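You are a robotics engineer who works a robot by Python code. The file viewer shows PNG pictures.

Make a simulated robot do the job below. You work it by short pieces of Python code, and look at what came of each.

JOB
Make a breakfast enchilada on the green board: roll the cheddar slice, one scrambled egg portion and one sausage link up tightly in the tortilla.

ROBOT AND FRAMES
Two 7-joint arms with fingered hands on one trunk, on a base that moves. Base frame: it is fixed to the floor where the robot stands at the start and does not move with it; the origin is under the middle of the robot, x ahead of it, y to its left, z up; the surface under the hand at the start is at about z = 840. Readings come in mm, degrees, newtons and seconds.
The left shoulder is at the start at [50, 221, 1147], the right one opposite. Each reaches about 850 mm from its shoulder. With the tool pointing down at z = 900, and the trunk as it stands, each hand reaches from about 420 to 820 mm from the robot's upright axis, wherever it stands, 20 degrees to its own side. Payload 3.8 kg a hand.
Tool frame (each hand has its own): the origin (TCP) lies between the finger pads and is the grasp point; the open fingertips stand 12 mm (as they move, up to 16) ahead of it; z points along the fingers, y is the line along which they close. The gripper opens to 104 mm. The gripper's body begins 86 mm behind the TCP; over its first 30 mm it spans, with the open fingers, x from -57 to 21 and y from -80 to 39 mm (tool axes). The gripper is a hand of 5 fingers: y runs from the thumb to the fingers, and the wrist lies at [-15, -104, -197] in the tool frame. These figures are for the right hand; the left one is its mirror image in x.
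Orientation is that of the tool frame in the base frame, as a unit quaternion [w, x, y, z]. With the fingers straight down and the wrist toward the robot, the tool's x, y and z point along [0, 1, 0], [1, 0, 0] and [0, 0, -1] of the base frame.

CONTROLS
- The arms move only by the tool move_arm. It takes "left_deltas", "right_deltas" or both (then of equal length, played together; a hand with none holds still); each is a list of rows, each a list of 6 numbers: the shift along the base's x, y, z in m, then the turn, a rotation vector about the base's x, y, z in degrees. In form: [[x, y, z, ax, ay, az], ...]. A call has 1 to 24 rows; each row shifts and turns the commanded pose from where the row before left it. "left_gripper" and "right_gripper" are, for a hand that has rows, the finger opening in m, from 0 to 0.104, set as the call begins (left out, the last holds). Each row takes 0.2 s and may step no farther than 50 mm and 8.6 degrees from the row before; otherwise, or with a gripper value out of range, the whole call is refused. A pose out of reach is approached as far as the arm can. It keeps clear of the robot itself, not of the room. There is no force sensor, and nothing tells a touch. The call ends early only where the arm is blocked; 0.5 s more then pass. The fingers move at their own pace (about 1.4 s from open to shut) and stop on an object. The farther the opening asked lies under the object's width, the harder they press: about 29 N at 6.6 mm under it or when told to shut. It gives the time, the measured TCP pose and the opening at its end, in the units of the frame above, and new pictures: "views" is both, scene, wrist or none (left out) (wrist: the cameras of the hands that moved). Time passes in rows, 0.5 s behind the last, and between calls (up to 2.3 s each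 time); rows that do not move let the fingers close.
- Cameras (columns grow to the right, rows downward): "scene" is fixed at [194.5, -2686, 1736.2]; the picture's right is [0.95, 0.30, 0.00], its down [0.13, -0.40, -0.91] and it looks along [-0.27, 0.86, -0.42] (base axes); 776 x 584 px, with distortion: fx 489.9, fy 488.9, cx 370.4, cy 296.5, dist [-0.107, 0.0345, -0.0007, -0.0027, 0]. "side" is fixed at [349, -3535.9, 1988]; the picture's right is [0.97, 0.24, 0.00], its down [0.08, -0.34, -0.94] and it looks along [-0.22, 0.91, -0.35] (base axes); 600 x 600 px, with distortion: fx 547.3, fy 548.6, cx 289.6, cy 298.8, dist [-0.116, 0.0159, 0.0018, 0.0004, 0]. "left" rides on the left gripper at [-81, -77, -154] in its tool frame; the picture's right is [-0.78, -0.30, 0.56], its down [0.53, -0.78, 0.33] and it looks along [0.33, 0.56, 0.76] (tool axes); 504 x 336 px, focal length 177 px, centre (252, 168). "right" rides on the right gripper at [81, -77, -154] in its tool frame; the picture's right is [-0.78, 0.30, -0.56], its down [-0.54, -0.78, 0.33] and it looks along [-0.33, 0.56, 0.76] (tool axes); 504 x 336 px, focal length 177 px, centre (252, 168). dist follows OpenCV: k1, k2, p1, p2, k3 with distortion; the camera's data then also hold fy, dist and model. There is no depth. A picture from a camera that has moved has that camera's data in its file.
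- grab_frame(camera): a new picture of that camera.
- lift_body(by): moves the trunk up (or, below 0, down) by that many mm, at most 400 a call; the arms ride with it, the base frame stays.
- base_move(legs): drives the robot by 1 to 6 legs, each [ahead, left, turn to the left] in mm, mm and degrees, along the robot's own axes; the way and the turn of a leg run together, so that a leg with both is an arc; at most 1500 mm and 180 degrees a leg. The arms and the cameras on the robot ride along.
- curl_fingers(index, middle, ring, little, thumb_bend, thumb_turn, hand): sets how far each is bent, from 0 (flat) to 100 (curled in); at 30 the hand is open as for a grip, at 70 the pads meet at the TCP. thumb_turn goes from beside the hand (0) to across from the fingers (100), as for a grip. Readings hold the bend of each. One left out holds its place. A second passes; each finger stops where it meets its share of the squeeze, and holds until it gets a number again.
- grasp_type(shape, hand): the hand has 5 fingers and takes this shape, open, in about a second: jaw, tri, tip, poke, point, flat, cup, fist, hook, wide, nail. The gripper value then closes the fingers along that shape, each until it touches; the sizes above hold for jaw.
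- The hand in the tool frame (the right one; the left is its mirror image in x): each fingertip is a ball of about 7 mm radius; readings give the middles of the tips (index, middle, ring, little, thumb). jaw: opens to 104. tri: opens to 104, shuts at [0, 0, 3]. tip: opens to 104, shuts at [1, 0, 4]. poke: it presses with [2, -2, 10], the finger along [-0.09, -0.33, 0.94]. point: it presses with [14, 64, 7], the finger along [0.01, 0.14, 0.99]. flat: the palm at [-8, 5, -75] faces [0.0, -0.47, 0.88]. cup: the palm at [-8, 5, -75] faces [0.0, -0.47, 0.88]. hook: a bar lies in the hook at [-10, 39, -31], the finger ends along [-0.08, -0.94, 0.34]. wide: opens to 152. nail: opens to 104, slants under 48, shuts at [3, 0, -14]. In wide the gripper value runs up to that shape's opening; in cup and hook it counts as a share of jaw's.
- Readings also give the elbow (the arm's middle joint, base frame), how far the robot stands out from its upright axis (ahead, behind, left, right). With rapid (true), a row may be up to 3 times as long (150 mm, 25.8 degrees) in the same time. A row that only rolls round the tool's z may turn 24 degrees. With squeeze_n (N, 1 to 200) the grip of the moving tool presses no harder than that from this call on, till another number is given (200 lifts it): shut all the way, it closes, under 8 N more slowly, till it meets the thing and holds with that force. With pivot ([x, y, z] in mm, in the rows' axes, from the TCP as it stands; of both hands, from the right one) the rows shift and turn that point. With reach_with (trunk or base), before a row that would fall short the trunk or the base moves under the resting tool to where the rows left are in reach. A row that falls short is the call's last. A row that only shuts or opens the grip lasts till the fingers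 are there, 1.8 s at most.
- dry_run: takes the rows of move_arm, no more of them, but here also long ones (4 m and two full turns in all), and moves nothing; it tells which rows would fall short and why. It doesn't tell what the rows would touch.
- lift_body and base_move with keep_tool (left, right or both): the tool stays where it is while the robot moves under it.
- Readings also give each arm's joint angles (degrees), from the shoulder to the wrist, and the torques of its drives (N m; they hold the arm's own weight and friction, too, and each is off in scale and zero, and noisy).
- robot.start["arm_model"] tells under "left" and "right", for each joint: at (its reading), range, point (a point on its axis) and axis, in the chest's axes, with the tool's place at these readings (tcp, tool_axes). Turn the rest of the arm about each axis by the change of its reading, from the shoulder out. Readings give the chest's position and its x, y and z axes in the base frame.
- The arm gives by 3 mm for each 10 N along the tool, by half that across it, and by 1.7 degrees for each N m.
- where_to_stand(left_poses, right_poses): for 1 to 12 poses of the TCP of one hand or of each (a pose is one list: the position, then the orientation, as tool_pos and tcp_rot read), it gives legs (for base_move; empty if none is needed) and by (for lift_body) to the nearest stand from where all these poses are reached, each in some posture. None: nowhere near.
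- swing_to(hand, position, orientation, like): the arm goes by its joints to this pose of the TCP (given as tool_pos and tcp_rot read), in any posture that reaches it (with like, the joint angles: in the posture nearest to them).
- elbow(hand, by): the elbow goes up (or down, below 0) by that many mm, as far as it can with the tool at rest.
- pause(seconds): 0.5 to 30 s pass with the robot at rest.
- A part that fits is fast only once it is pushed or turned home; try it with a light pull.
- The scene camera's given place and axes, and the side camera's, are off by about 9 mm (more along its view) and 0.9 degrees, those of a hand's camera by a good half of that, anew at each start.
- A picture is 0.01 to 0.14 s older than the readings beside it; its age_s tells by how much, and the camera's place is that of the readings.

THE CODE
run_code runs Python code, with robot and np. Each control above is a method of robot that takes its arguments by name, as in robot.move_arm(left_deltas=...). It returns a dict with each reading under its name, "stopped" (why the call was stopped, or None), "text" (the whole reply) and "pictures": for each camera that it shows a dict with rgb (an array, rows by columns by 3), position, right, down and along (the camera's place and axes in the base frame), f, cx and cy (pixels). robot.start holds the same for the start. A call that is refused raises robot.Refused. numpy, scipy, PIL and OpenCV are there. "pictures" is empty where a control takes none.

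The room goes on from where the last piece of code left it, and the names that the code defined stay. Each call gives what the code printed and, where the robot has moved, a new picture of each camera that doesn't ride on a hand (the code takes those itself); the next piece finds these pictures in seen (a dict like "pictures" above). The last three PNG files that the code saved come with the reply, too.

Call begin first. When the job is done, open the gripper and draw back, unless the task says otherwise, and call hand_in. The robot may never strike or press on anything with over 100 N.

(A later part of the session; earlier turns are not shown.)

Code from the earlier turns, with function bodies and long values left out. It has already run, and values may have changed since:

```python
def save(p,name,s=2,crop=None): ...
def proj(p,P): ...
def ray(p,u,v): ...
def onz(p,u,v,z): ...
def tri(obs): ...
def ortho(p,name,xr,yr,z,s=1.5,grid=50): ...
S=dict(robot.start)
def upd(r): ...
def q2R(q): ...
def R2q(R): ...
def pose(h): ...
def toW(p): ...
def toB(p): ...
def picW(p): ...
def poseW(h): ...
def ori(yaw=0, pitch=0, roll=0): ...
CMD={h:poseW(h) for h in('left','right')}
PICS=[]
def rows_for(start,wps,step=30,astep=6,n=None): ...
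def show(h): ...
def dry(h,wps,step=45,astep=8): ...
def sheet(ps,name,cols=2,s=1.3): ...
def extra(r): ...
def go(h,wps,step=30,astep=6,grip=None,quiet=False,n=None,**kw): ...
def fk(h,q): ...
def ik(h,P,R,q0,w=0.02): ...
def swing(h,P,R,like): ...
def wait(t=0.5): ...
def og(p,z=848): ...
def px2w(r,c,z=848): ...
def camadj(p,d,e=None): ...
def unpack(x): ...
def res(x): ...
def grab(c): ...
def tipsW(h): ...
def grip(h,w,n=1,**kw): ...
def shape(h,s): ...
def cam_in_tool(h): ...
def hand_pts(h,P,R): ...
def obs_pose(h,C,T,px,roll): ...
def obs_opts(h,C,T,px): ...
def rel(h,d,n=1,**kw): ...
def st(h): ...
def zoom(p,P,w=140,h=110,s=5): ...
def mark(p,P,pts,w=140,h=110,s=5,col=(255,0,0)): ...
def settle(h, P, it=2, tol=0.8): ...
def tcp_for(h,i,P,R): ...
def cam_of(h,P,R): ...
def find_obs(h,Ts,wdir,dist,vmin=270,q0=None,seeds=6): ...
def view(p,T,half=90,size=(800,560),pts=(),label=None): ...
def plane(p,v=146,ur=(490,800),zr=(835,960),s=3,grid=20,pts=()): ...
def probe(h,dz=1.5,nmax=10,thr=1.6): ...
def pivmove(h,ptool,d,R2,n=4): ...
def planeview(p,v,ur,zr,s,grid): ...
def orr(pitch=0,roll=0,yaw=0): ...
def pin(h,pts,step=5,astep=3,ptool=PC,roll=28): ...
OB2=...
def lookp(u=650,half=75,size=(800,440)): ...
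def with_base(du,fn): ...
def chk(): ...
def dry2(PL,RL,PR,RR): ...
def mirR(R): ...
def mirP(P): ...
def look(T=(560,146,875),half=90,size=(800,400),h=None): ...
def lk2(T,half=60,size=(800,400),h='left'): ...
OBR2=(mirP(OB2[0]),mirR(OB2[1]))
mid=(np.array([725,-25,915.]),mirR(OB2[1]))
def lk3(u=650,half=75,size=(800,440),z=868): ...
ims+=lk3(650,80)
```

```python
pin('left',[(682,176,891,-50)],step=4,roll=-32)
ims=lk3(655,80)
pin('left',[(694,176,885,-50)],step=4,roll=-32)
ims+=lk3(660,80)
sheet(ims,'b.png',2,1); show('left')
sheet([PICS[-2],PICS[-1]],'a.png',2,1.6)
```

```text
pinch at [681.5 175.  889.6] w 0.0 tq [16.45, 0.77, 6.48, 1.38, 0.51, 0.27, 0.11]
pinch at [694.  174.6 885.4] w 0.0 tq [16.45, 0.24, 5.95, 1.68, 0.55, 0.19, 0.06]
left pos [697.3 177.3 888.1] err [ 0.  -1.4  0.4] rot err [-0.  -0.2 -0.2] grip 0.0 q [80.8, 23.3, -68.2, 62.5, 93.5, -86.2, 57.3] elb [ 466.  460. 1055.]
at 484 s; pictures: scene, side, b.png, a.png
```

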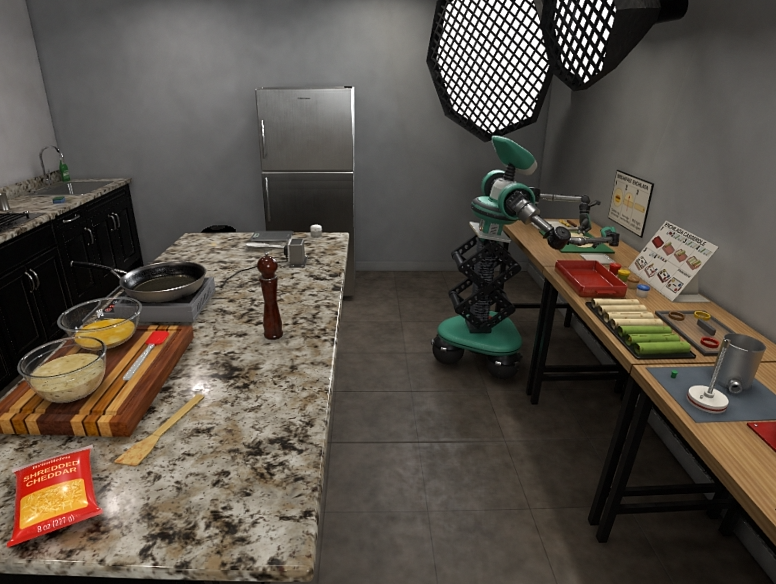

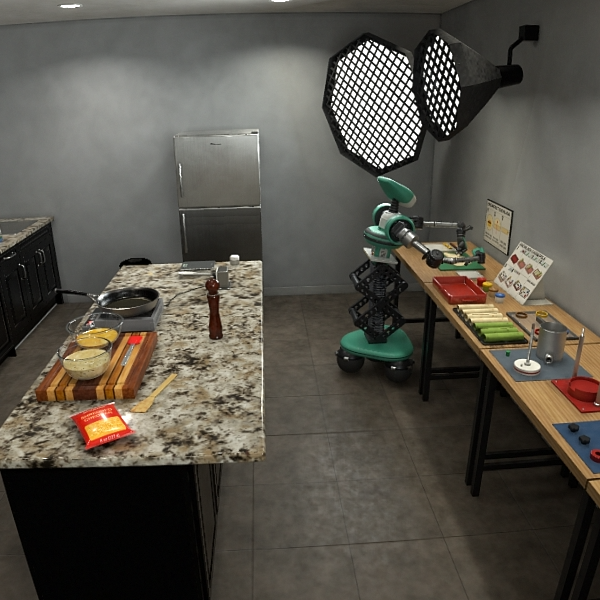

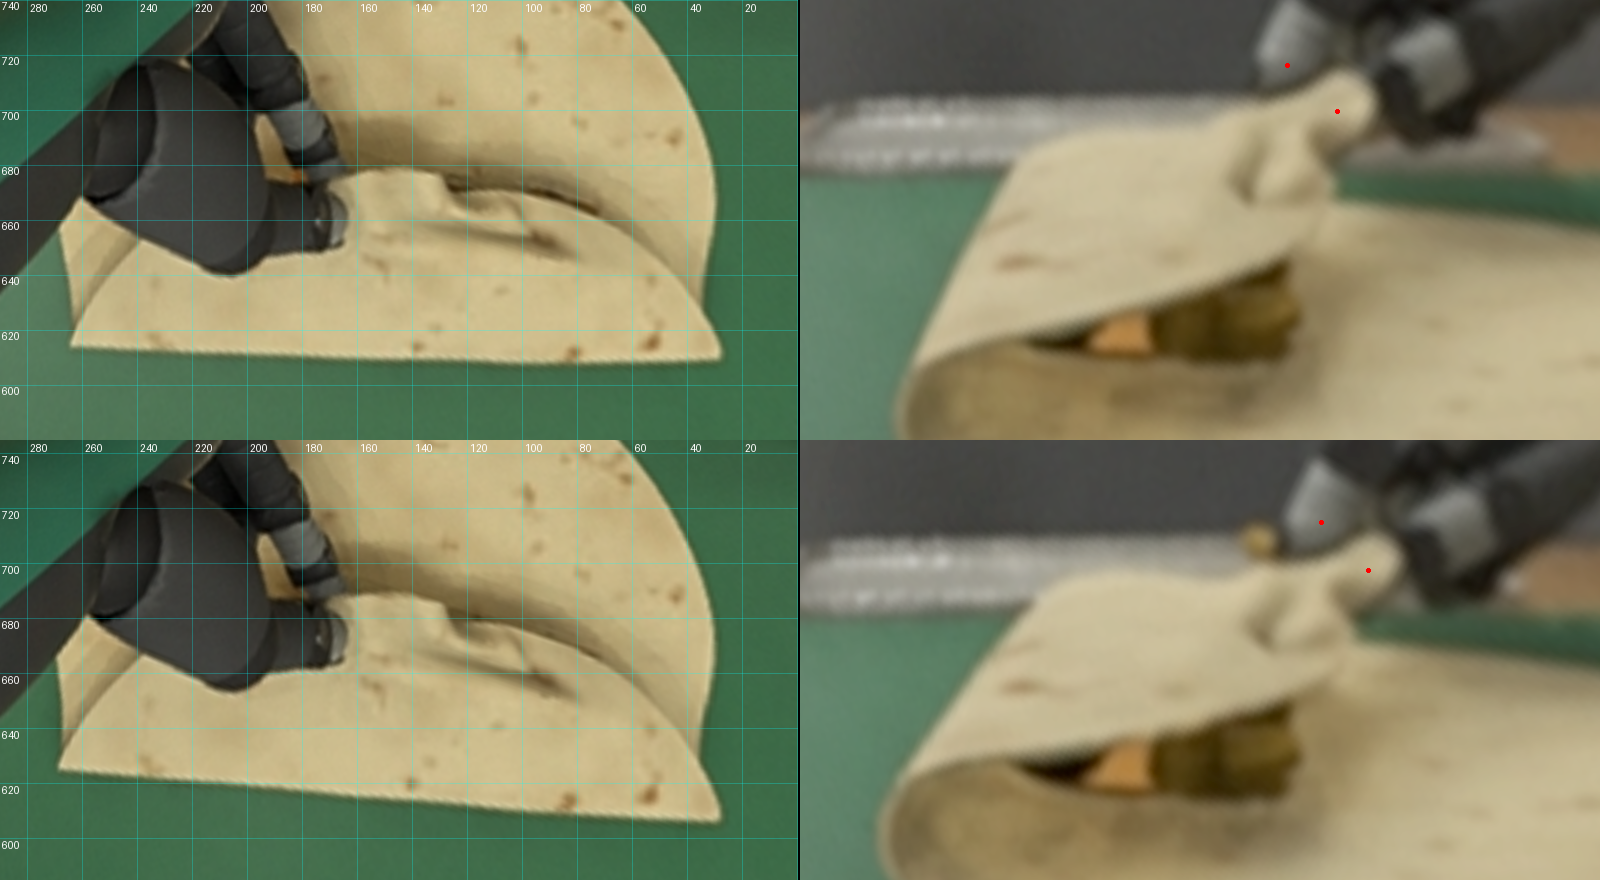

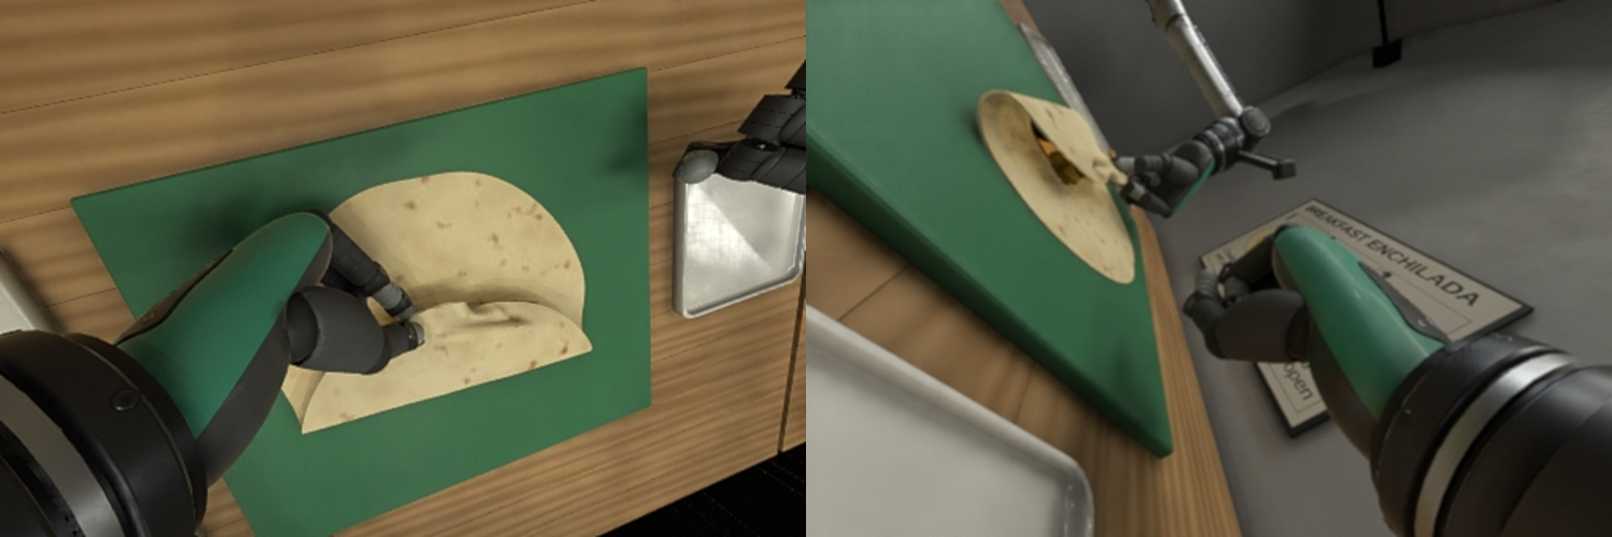

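```python
pin('left',[(694,179,878,-49),(692,180,872,-48)],step=3,roll=-32)
ims=lk3(660,80)
a=PICS[-2];b=PICS[-1]
ims+=[ortho(a,None,(590,800),(0,290),852,2.1,grid=20),plane(b,v=76,ur=(590,750),zr=(835,923),s=5,grid=10)]
sheet(ims,'b.png',2,1); show('left'); print(np.round(tipsW('left'),1))
```

```text
pinch at [692.5 180.2 874.3] w 0.0 tq [12.53, 0.42, 3.5, 0.87, 0.07, -0.34, -0.13]
left pos [695.6 182.8 877.1] err [0.5 0.2 2.3] rot err [-0.1 -0.3 -0.1] grip 0.0 q [80.4, 25.8, -70.1, 65.7, 93.8, -83.0, 57.2] elb [ 460.  472. 1055.]
[[697.9 179.  871.6]
 [726.4 219.7 908.7]
 [722.3 238.  908.6]
 [720.7 250.4 907.3]
 [687.1 180.5 881.5]]
at 486 s; pictures: scene, side, b.png
```

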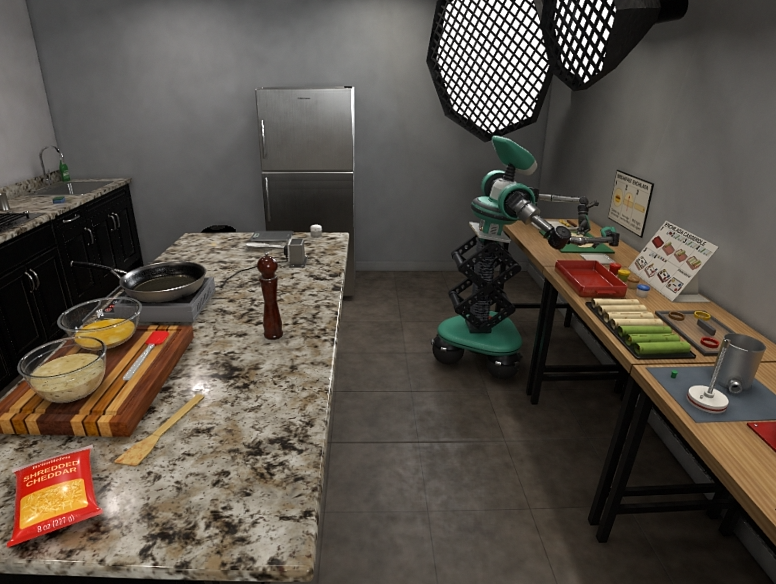

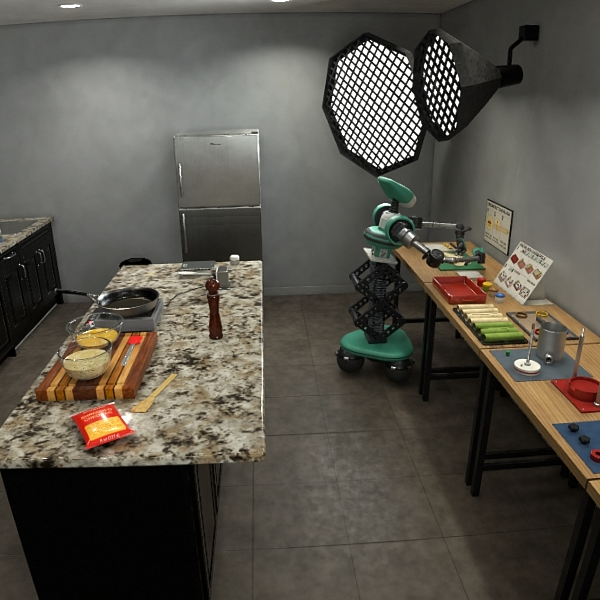

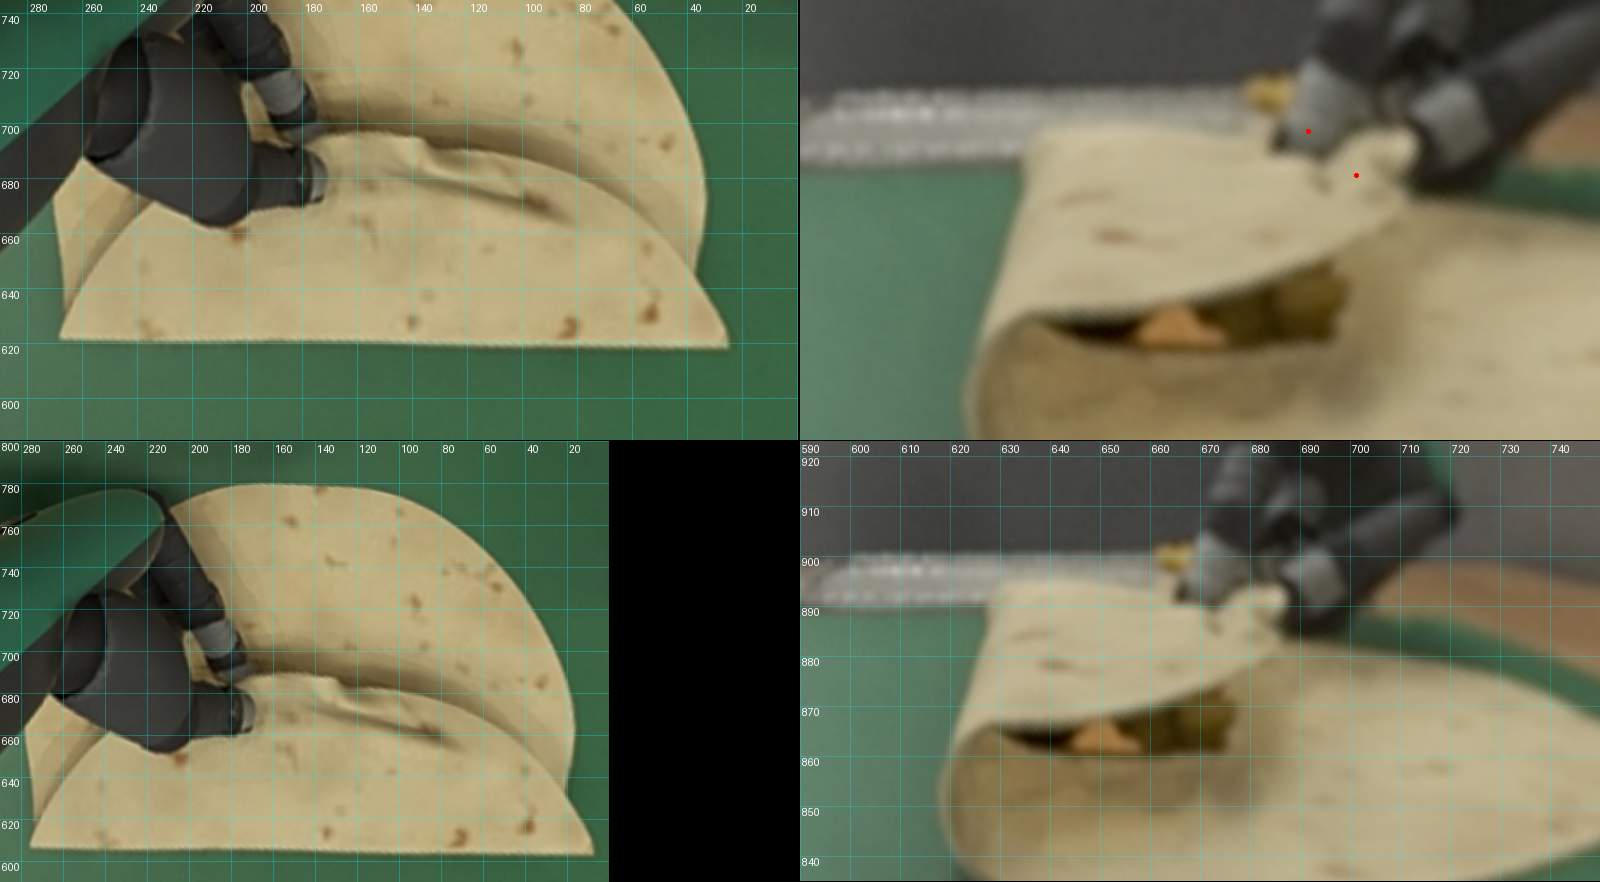

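```python
pin('left',[(693,180,879,-48),(700,181,880,-48),(700,181,875,-48)],step=3,roll=-32)
ims=lk3(660,80)
a=PICS[-2];b=PICS[-1]
ims+=[ortho(a,None,(590,800),(0,290),852,2.1,grid=20),plane(b,v=76,ur=(590,750),zr=(835,923),s=5,grid=10)]
sheet(ims,'b.png',2,1); show('left'); print(np.round(tipsW('left'),1))
```

```text
pinch at [699.5 180.8 873.4] w 0.0 tq [15.38, 0.19, 5.87, 1.09, 0.37, 0.36, 0.06]
left pos [702.6 183.5 876.2] err [-0.5 -0.2 -1.6] rot err [-0.1 -0.1 -0.2] grip 0.0 q [81.0, 24.2, -69.8, 62.5, 93.7, -83.6, 55.7] elb [ 467.  464. 1056.]
[[704.  179.8 869.3]
 [731.5 218.6 906.3]
 [727.5 236.9 906.9]
 [725.8 249.7 907.4]
 [693.7 182.  878.8]]
at 488 s; pictures: scene, side, b.png
```

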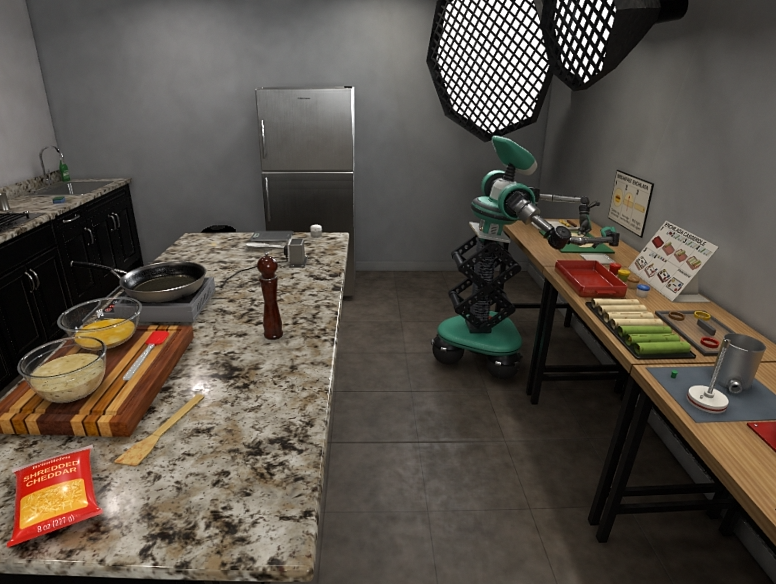

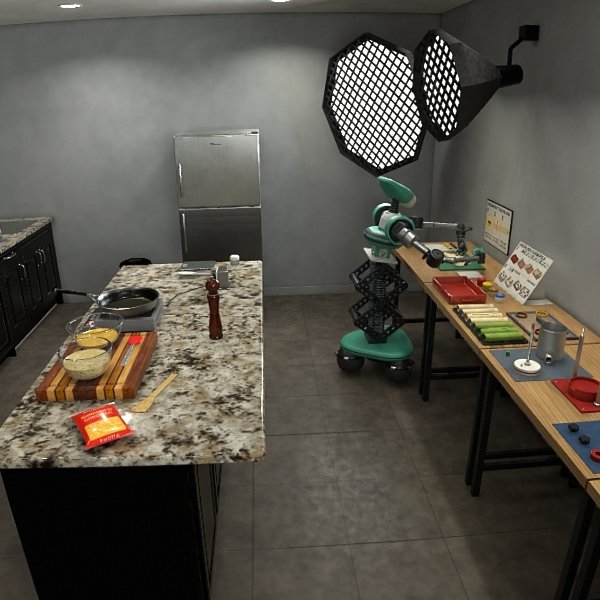

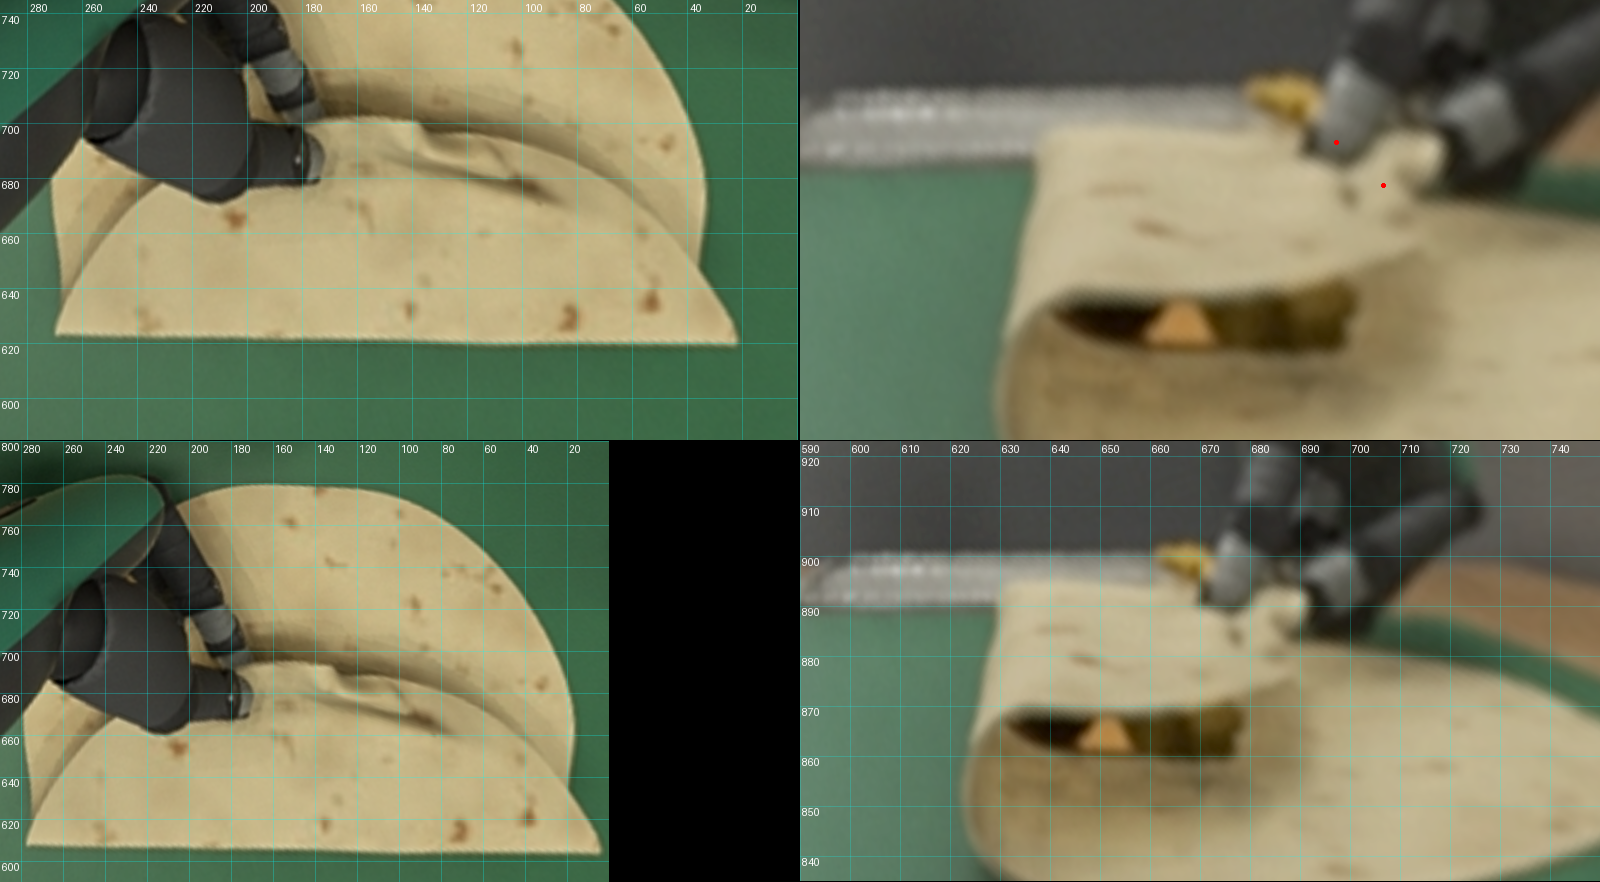

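```python
go('right',(np.array([740,-20,965.]),OBR2[1]),step=25)
Rc=orr(8,0)
dry('right',[(np.array([690,20,985.]),orr(5,25)),(np.array([655,90,965.]),orr(8,8)),(np.array([650,145,935.]),Rc),(np.array([650,145,870.]),Rc),(np.array([632,145,870.]),Rc),(np.array([610,145,895.]),orr(-20,0)),(np.array([580,145,895.]),orr(-58,0))])
```

```text
right pos [740.2 -17.9 966.4] err [0.2 2.1 1.4] rot err [0.  0.3 0.2] grip 0.0 q [55.2, 53.0, -42.4, 82.5, 140.9, -57.0, -105.5] elb [ 354. -296. 1015.]
every row is in reach
right fingertips at the last pose, as now bent (base frame): [[553.0, 330.0, 930.0], [555.0, 315.0, 931.0], [563.0, 302.0, 937.0], [570.0, 291.0, 939.0], [528.0, 338.0, 891.0]]
at 489 s; pictures: scene, side
```

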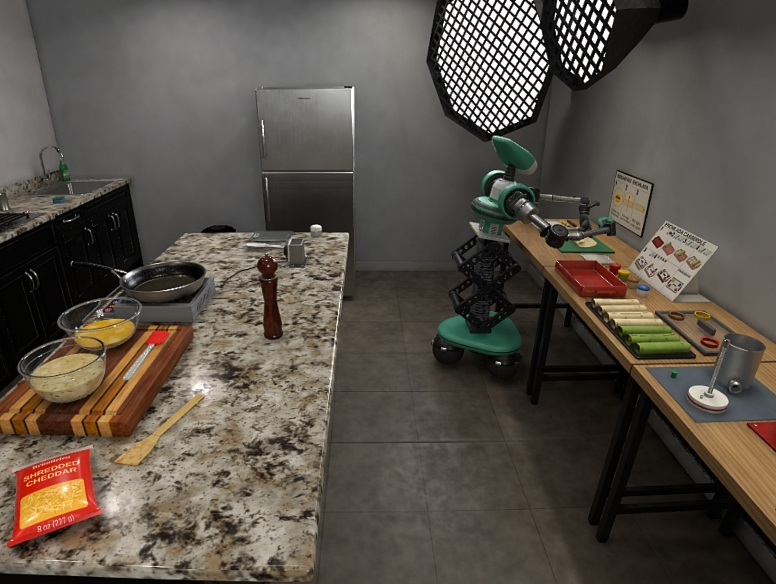

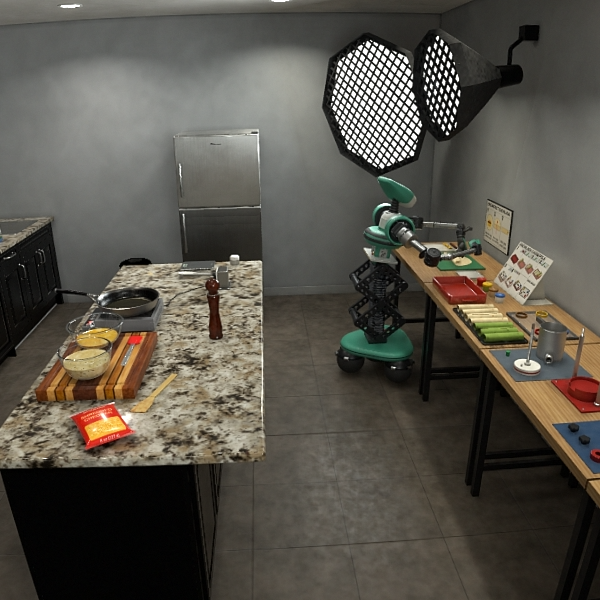

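```python
go('right',(np.array([690,20,985.]),orr(5,25)),step=25,astep=5)
shape('right','tri'); grip('right',76,squeeze_n=20)
print(S['right_fingertips'])
go('right',[(np.array([655,90,965.]),orr(8,8)),(np.array([650,140,925.]),Rc)],step=20,astep=4)
print(np.round(tipsW('right'),1)); st('left')
a=grab('left');b=grab('right')
sheet([a,b],'a.png',2,1.6)
```

```text
right pos [690.2  21.9 985.6] err [0.2 1.9 0.6] rot err [ 0.1 -0.1  0. ] grip 0.0 q [87.1, 63.5, -74.3, 117.9, 63.4, -54.4, 67.8] elb [ 355. -320. 1111.]
[[7.4, 43.8, 3.9], [-9.0, 45.1, 3.9], [-25.4, -6.6, -55.2], [-37.1, -7.8, -61.1], [0.3, -45.6, 2.8]]
right pos [650.6 143.3 924.9] err [ 0.6  3.3 -0.1] rot err [ 0.1 -0.   0.1] grip 76.0 q [93.3, 31.1, -88.6, 116.7, 39.8, -87.3, 86.3] elb [ 463. -197. 1102.]
[[694.6 150.7 927.2]
 [695.9 134.3 927.3]
 [636.4 117.8 978.6]
 [634.4 106.1 984.3]
 [605.9 143.6 915.7]]
cmd [703.2 183.6 877.8] pos [702.9 183.5 876.1] w 0.0 tipz [862.2 899.3 899.9 900.3 871.7] tq [15.91, 0.37, 6.06, 1.16, 0.51, 0.25, 0.04]
at 498 s; pictures: scene, side, a.png
```

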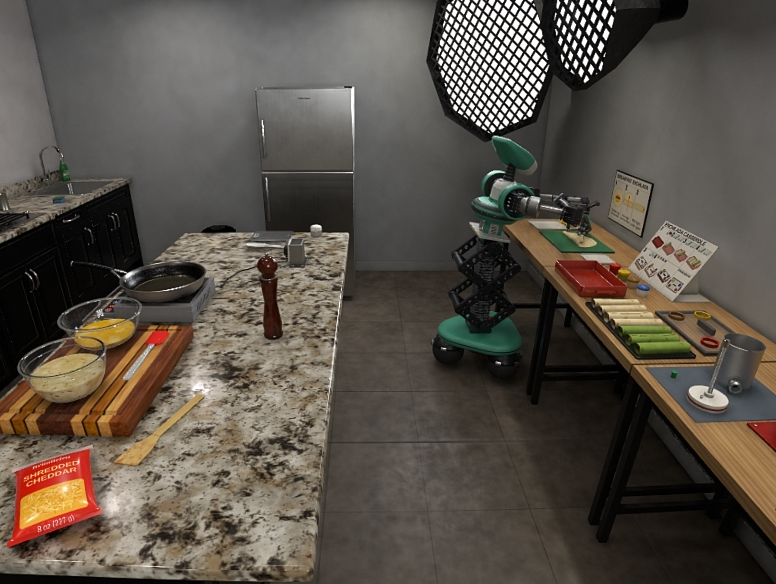

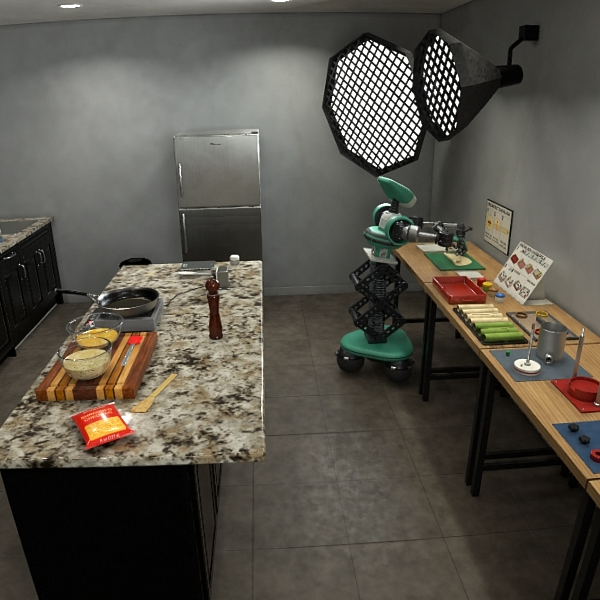

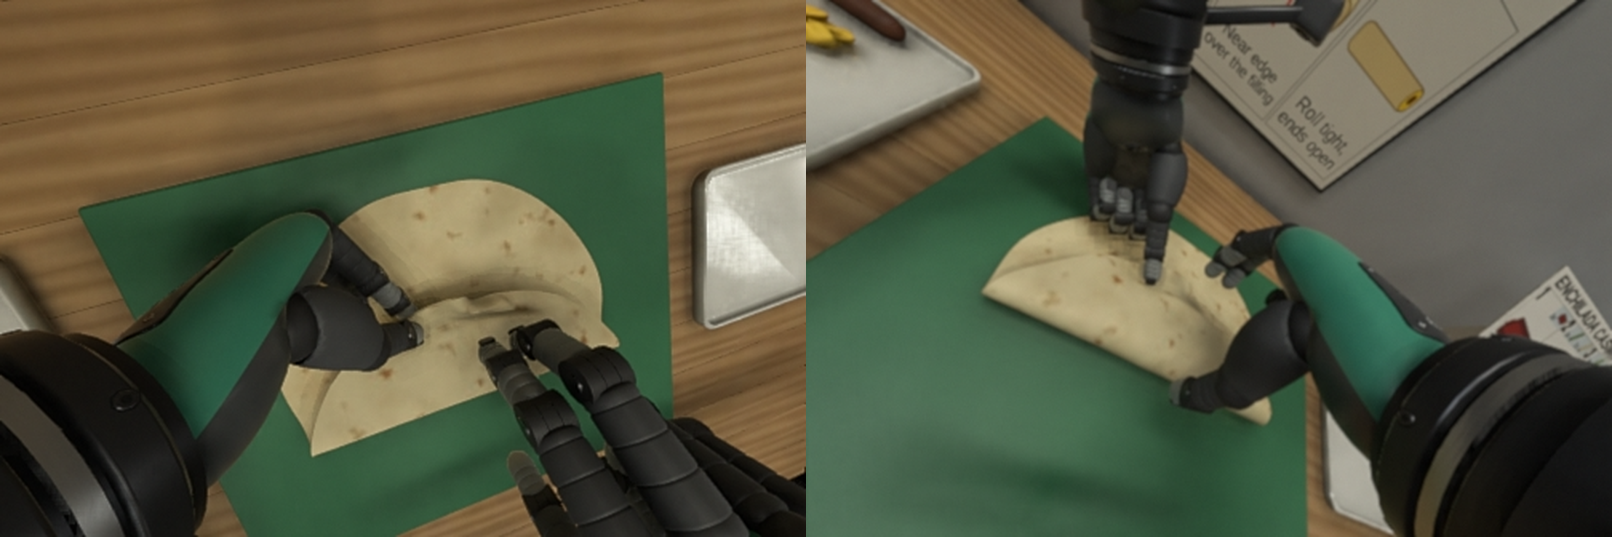

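```python
def fpt(h):
    t=np.array(S[h+'_fingertips']); return (t[0]+t[1])/2
def fgo(h,P,R,step=4,astep=2):
    go(h,(np.array(P,float)-R.apply(fpt(h)),R),step=step,astep=astep,quiet=True)
    print(h,'tips',np.round(tipsW(h)[[0,1,4]],1).tolist(),'w',S[h+'_grip_width'],'tq',S[h+'_joint torques'])
def lk4(T=(665,146,868),half=100,size=(800,450)):
    a=grab('left');b=grab('right')
    return [view(a,T,half,size),view(b,T,half,size)]
R2=orr(2,0)
fgo('right',(691,143,893),R2,step=8)
ims=lk4()
fgo('right',(691,143,878),R2,step=4)
ims+=lk4()
sheet(ims,'b.png',2,1)
```

```text
right tips [[689.5, 153.1, 893.7], [690.8, 136.7, 893.7], [600.1, 145.8, 891.8]] w 76.0 tq [13.48, -0.26, 9.15, -0.46, -0.86, -0.11, -0.17]
right tips [[690.3, 152.1, 878.8], [690.2, 135.2, 878.3], [599.5, 144.6, 876.4]] w 76.0 tq [13.66, -0.54, 8.66, -0.2, -0.94, -0.07, -0.12]
at 501 s; pictures: scene, side, b.png
```

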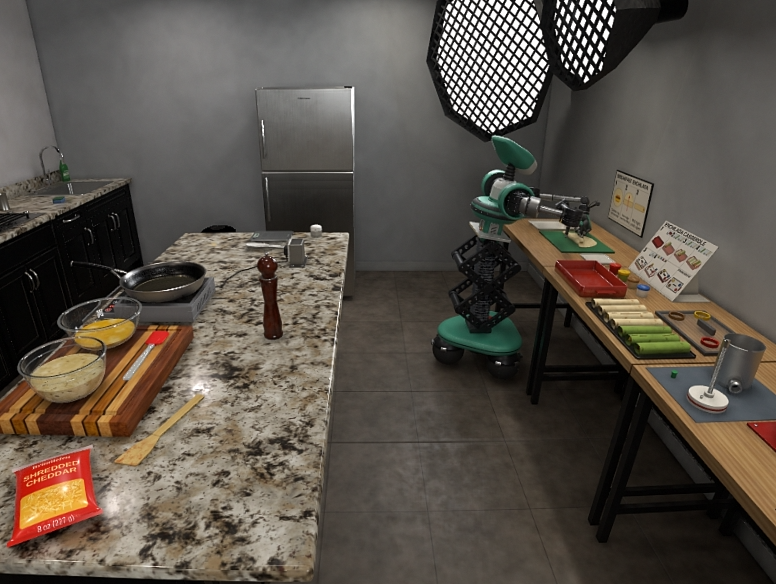

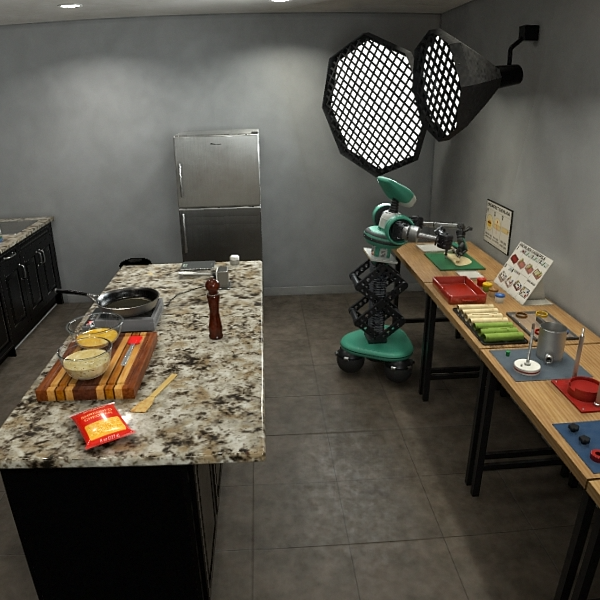

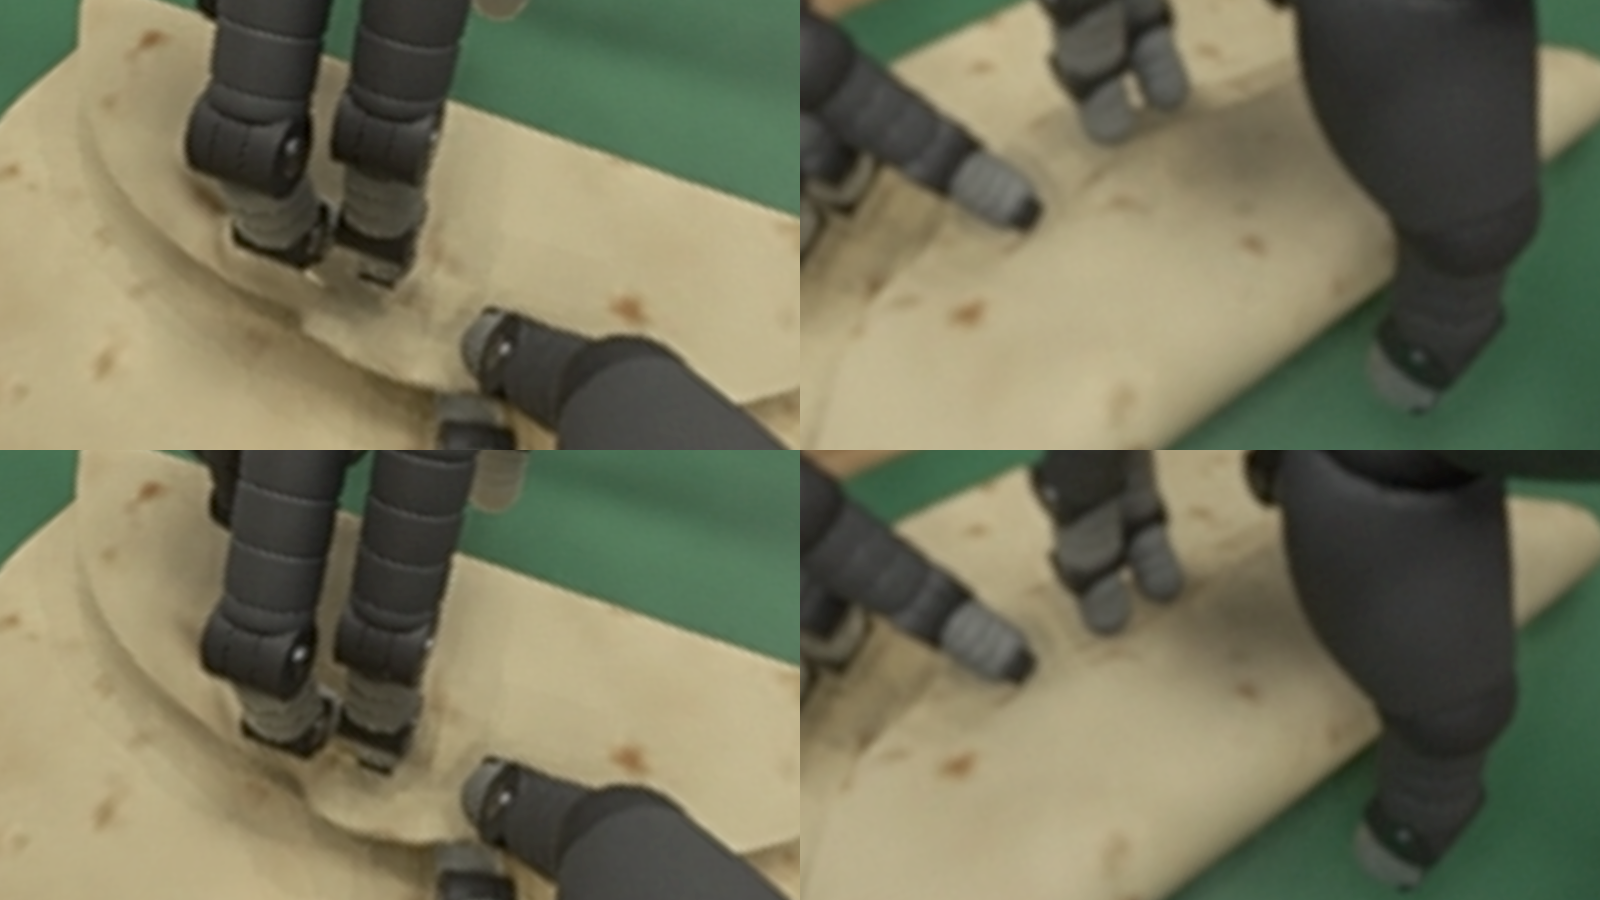

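```python
def both(PL,RL,PR,RR,n):
    rl,el=rows_for(CMD['left'],[(np.array(PL,float),RL)],n=n); rr,er=rows_for(CMD['right'],[(np.array(PR,float),RR)],n=n)
    r=upd(robot.move_arm(left_deltas=rl,right_deltas=rr)); ex=extra(r)
    if ex: print('EXTRA',ex)
    if r['stopped'] or any('short' in e for e in ex):
        for h in('left','right'): CMD[h]=poseW(h); show(h)
        raise RuntimeError('ended early')
    CMD['left']=el; CMD['right']=er
    for h in('left','right'): print(h,'tips',np.round(tipsW(h)[[0,1,4]],1).tolist(),'w',S[h+'_grip_width'],'tq',S[h+'_joint torques'])
def brel(dL,dR,n): both(CMD['left'][0]+np.array(dL),CMD['left'][1],CMD['right'][0]+np.array(dR),CMD['right'][1],n)
brel((-1,0,-3),(1,0,-5),3)
ims=lk4()
brel((-2,0,-3),(0,0,-5),3)
ims+=lk4()
sheet(ims,'b.png',2,1)
```

```text
left tips [[705.7, 178.6, 866.6], [733.2, 217.4, 903.6], [695.4, 180.9, 876.1]] w 0.0 tq [16.11, 0.69, 5.95, 1.71, 0.58, 0.22, 0.1]
right tips [[693.1, 154.9, 873.5], [692.2, 136.8, 873.7], [601.6, 146.1, 871.4]] w 78.3 tq [11.99, -0.62, 7.62, 0.14, -0.4, -0.05, -0.17]
left tips [[700.3, 180.1, 864.3], [727.8, 218.9, 901.3], [690.0, 182.3, 873.8]] w 0.0 tq [15.75, 1.19, 5.95, 1.32, 0.49, 0.26, 0.1]
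right tips [[692.3, 154.4, 869.0], [692.1, 136.4, 869.4], [601.5, 145.7, 867.3]] w 75.7 tq [12.25, -0.78, 8.02, 0.19, -0.3, -0.1, -0.21]
at 503 s; pictures: scene, side, b.png
```

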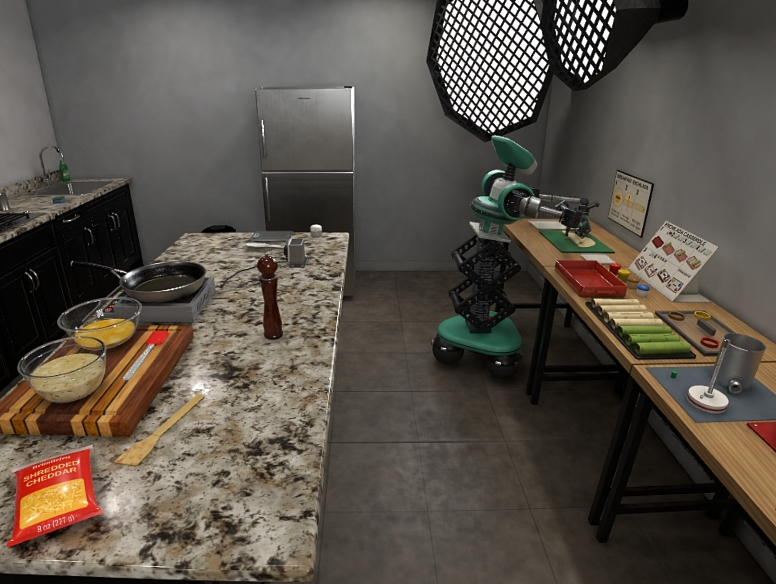

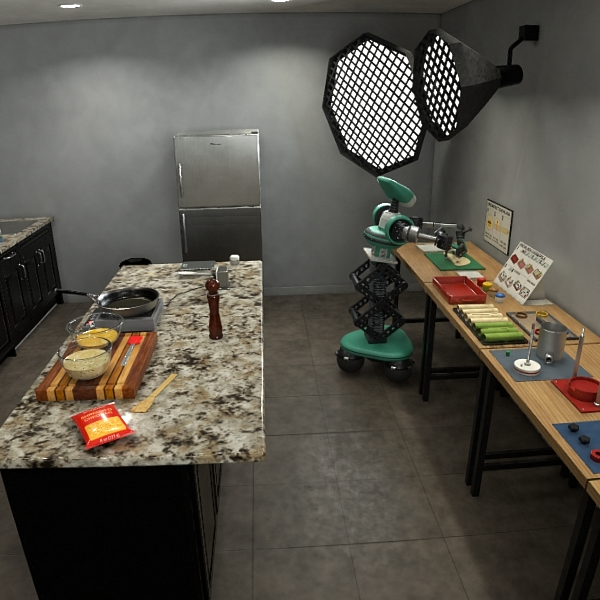

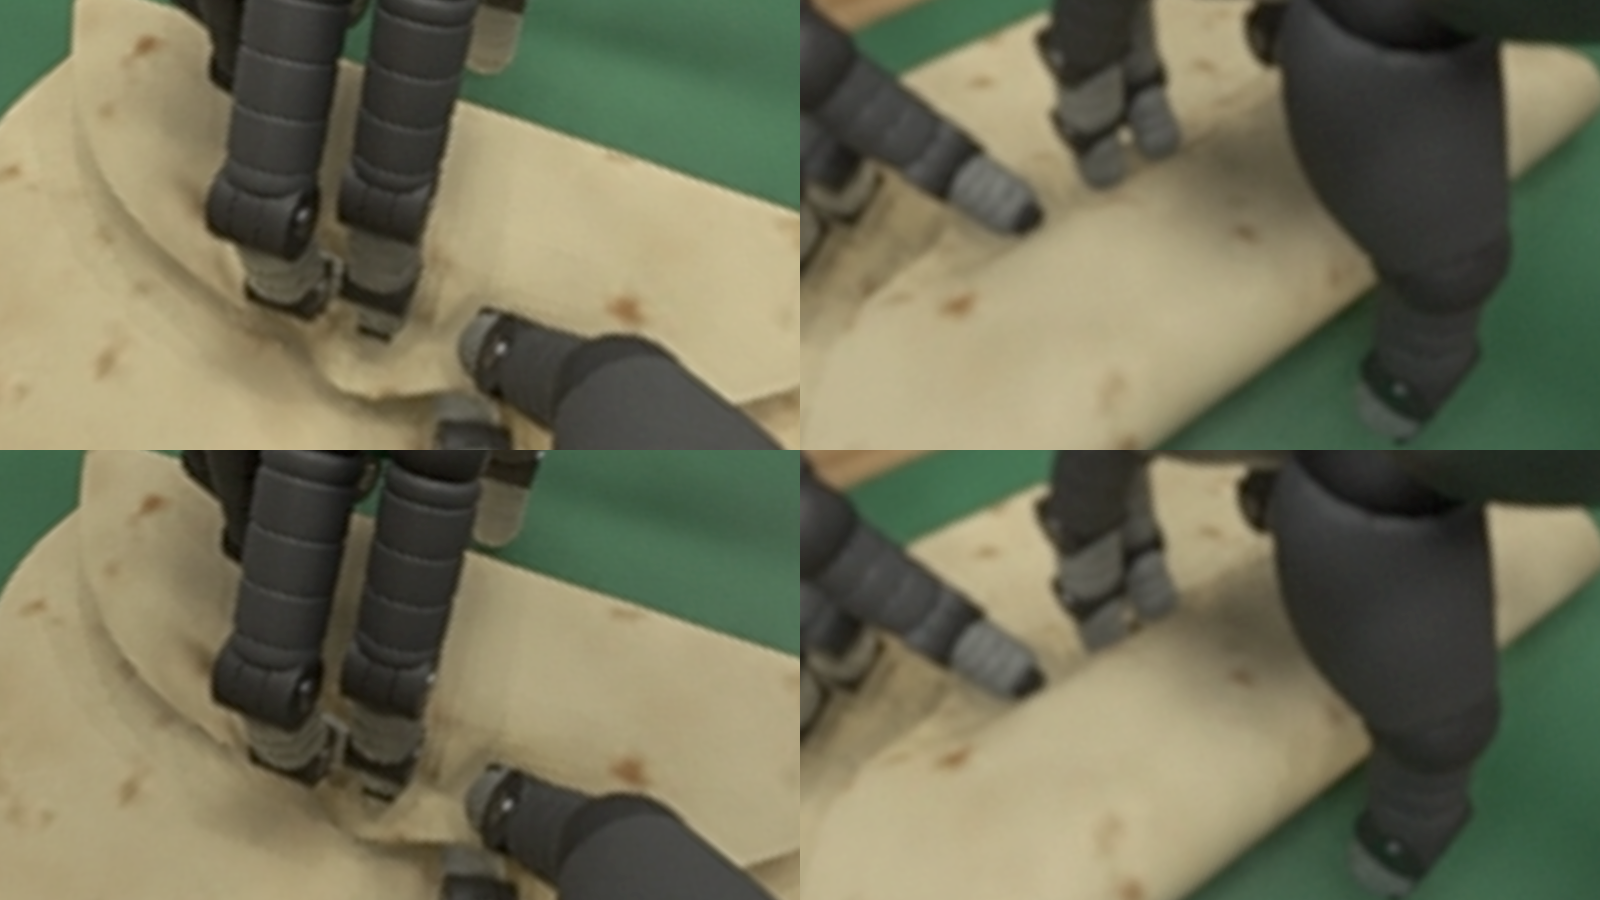

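```python
def lk5(u0=590,u1=800,z2=868):
    a=grab('left');b=grab('right')
    return [ortho(a,None,(u0,u1),(0,290),852,2.75,grid=20),ortho(b,None,(u0,u1),(0,290),z2,2.75,grid=20)]
ims=lk5()
a=PICS[-2]
ims+=[view(a,(692,150,866),45,(800,560),pts=tipsW('right')[[0,1]]),view(PICS[-1],(690,150,866),45,(800,560),pts=tipsW('right')[[0,1]])]
sheet(ims,'b.png',2,1)
```

```text
at 503 s; pictures: b.png
```

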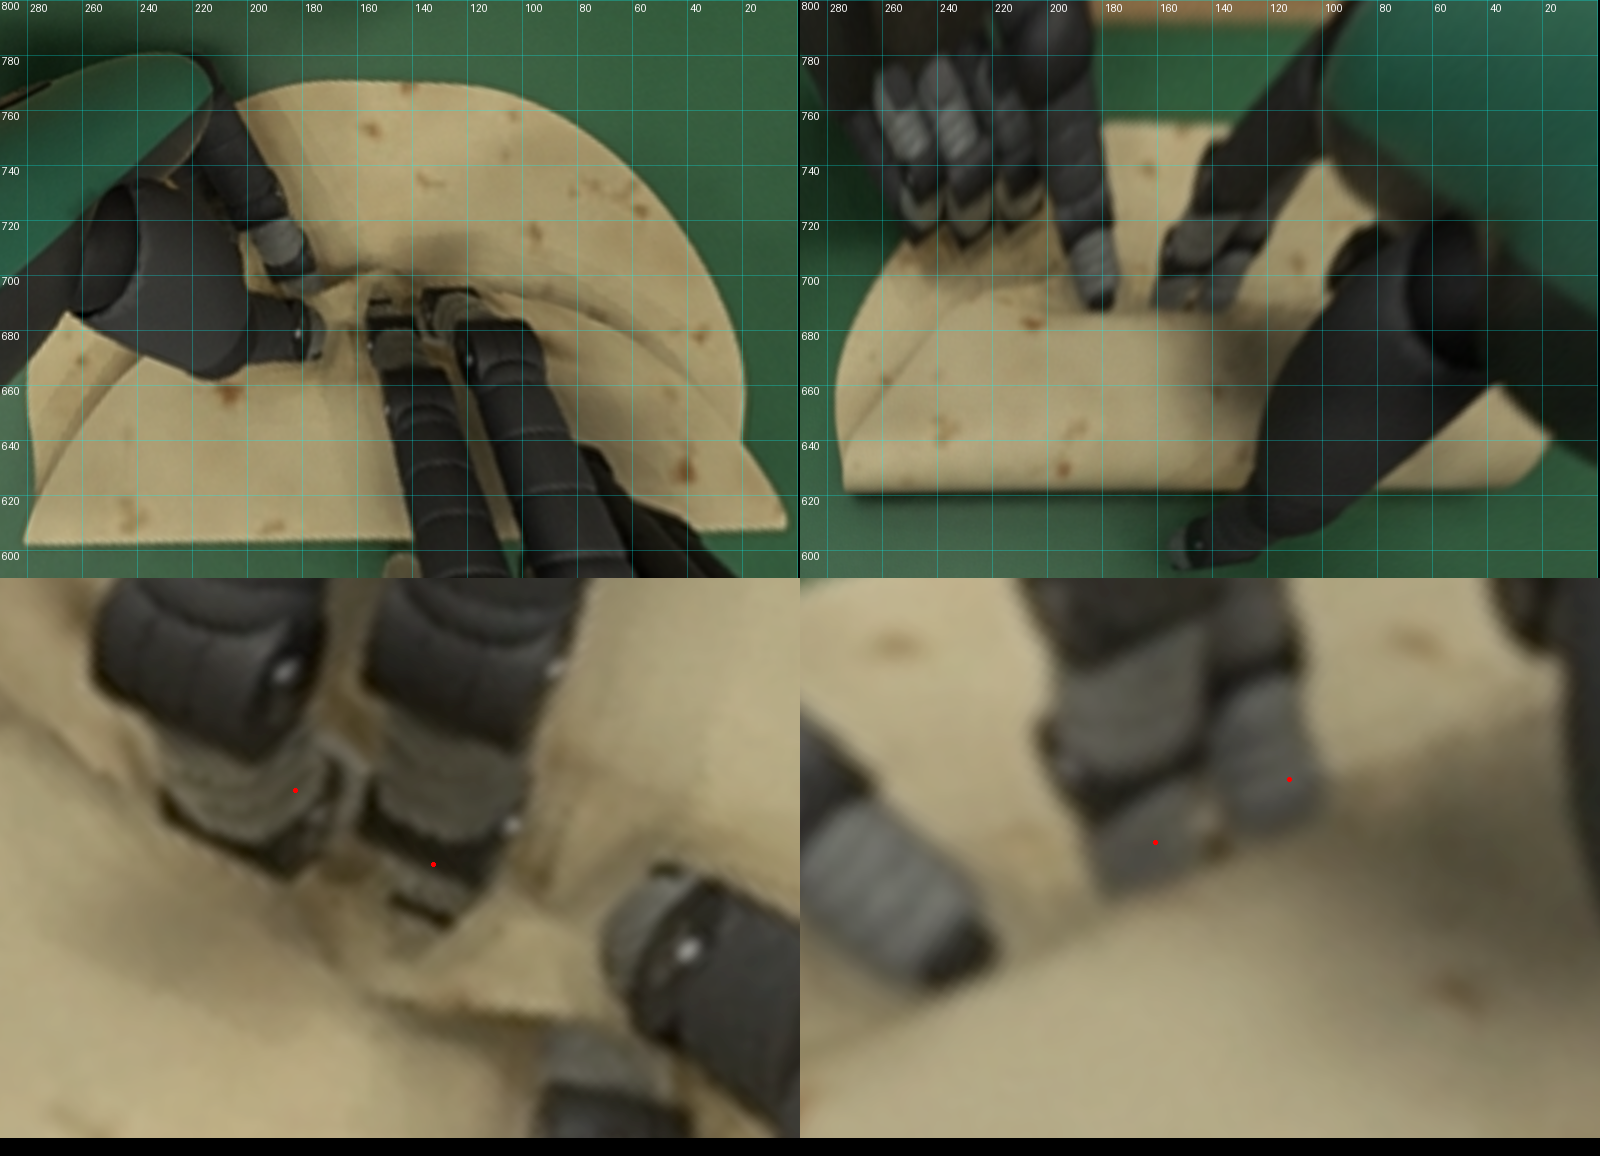

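```python
brel((-1,0,3),(-1,0,0),1)
brel((-11,0,0),(-11,0,0),4)
ims=lk5()
sheet(ims,'b.png',2,1)
```

```text
left tips [[700.1, 178.6, 866.6], [727.5, 217.4, 903.7], [689.8, 180.8, 876.1]] w 0.0 tq [16.48, 0.84, 6.1, 1.74, 0.65, 0.2, 0.08]
right tips [[691.9, 154.4, 868.7], [691.9, 137.3, 869.5], [601.1, 145.7, 867.0]] w 77.6 tq [11.94, -0.27, 7.41, 0.46, -0.25, -0.1, -0.17]
left tips [[689.9, 179.2, 866.0], [717.4, 218.1, 903.0], [679.6, 181.5, 875.5]] w 0.0 tq [16.57, 0.44, 6.49, 1.02, 0.6, 0.12, 0.04]
right tips [[680.8, 153.9, 867.7], [680.9, 136.7, 868.3], [590.1, 145.1, 866.0]] w 77.3 tq [11.96, -0.65, 7.56, 0.34, -0.3, -0.25, -0.22]
at 505 s; pictures: scene, side, b.png
```

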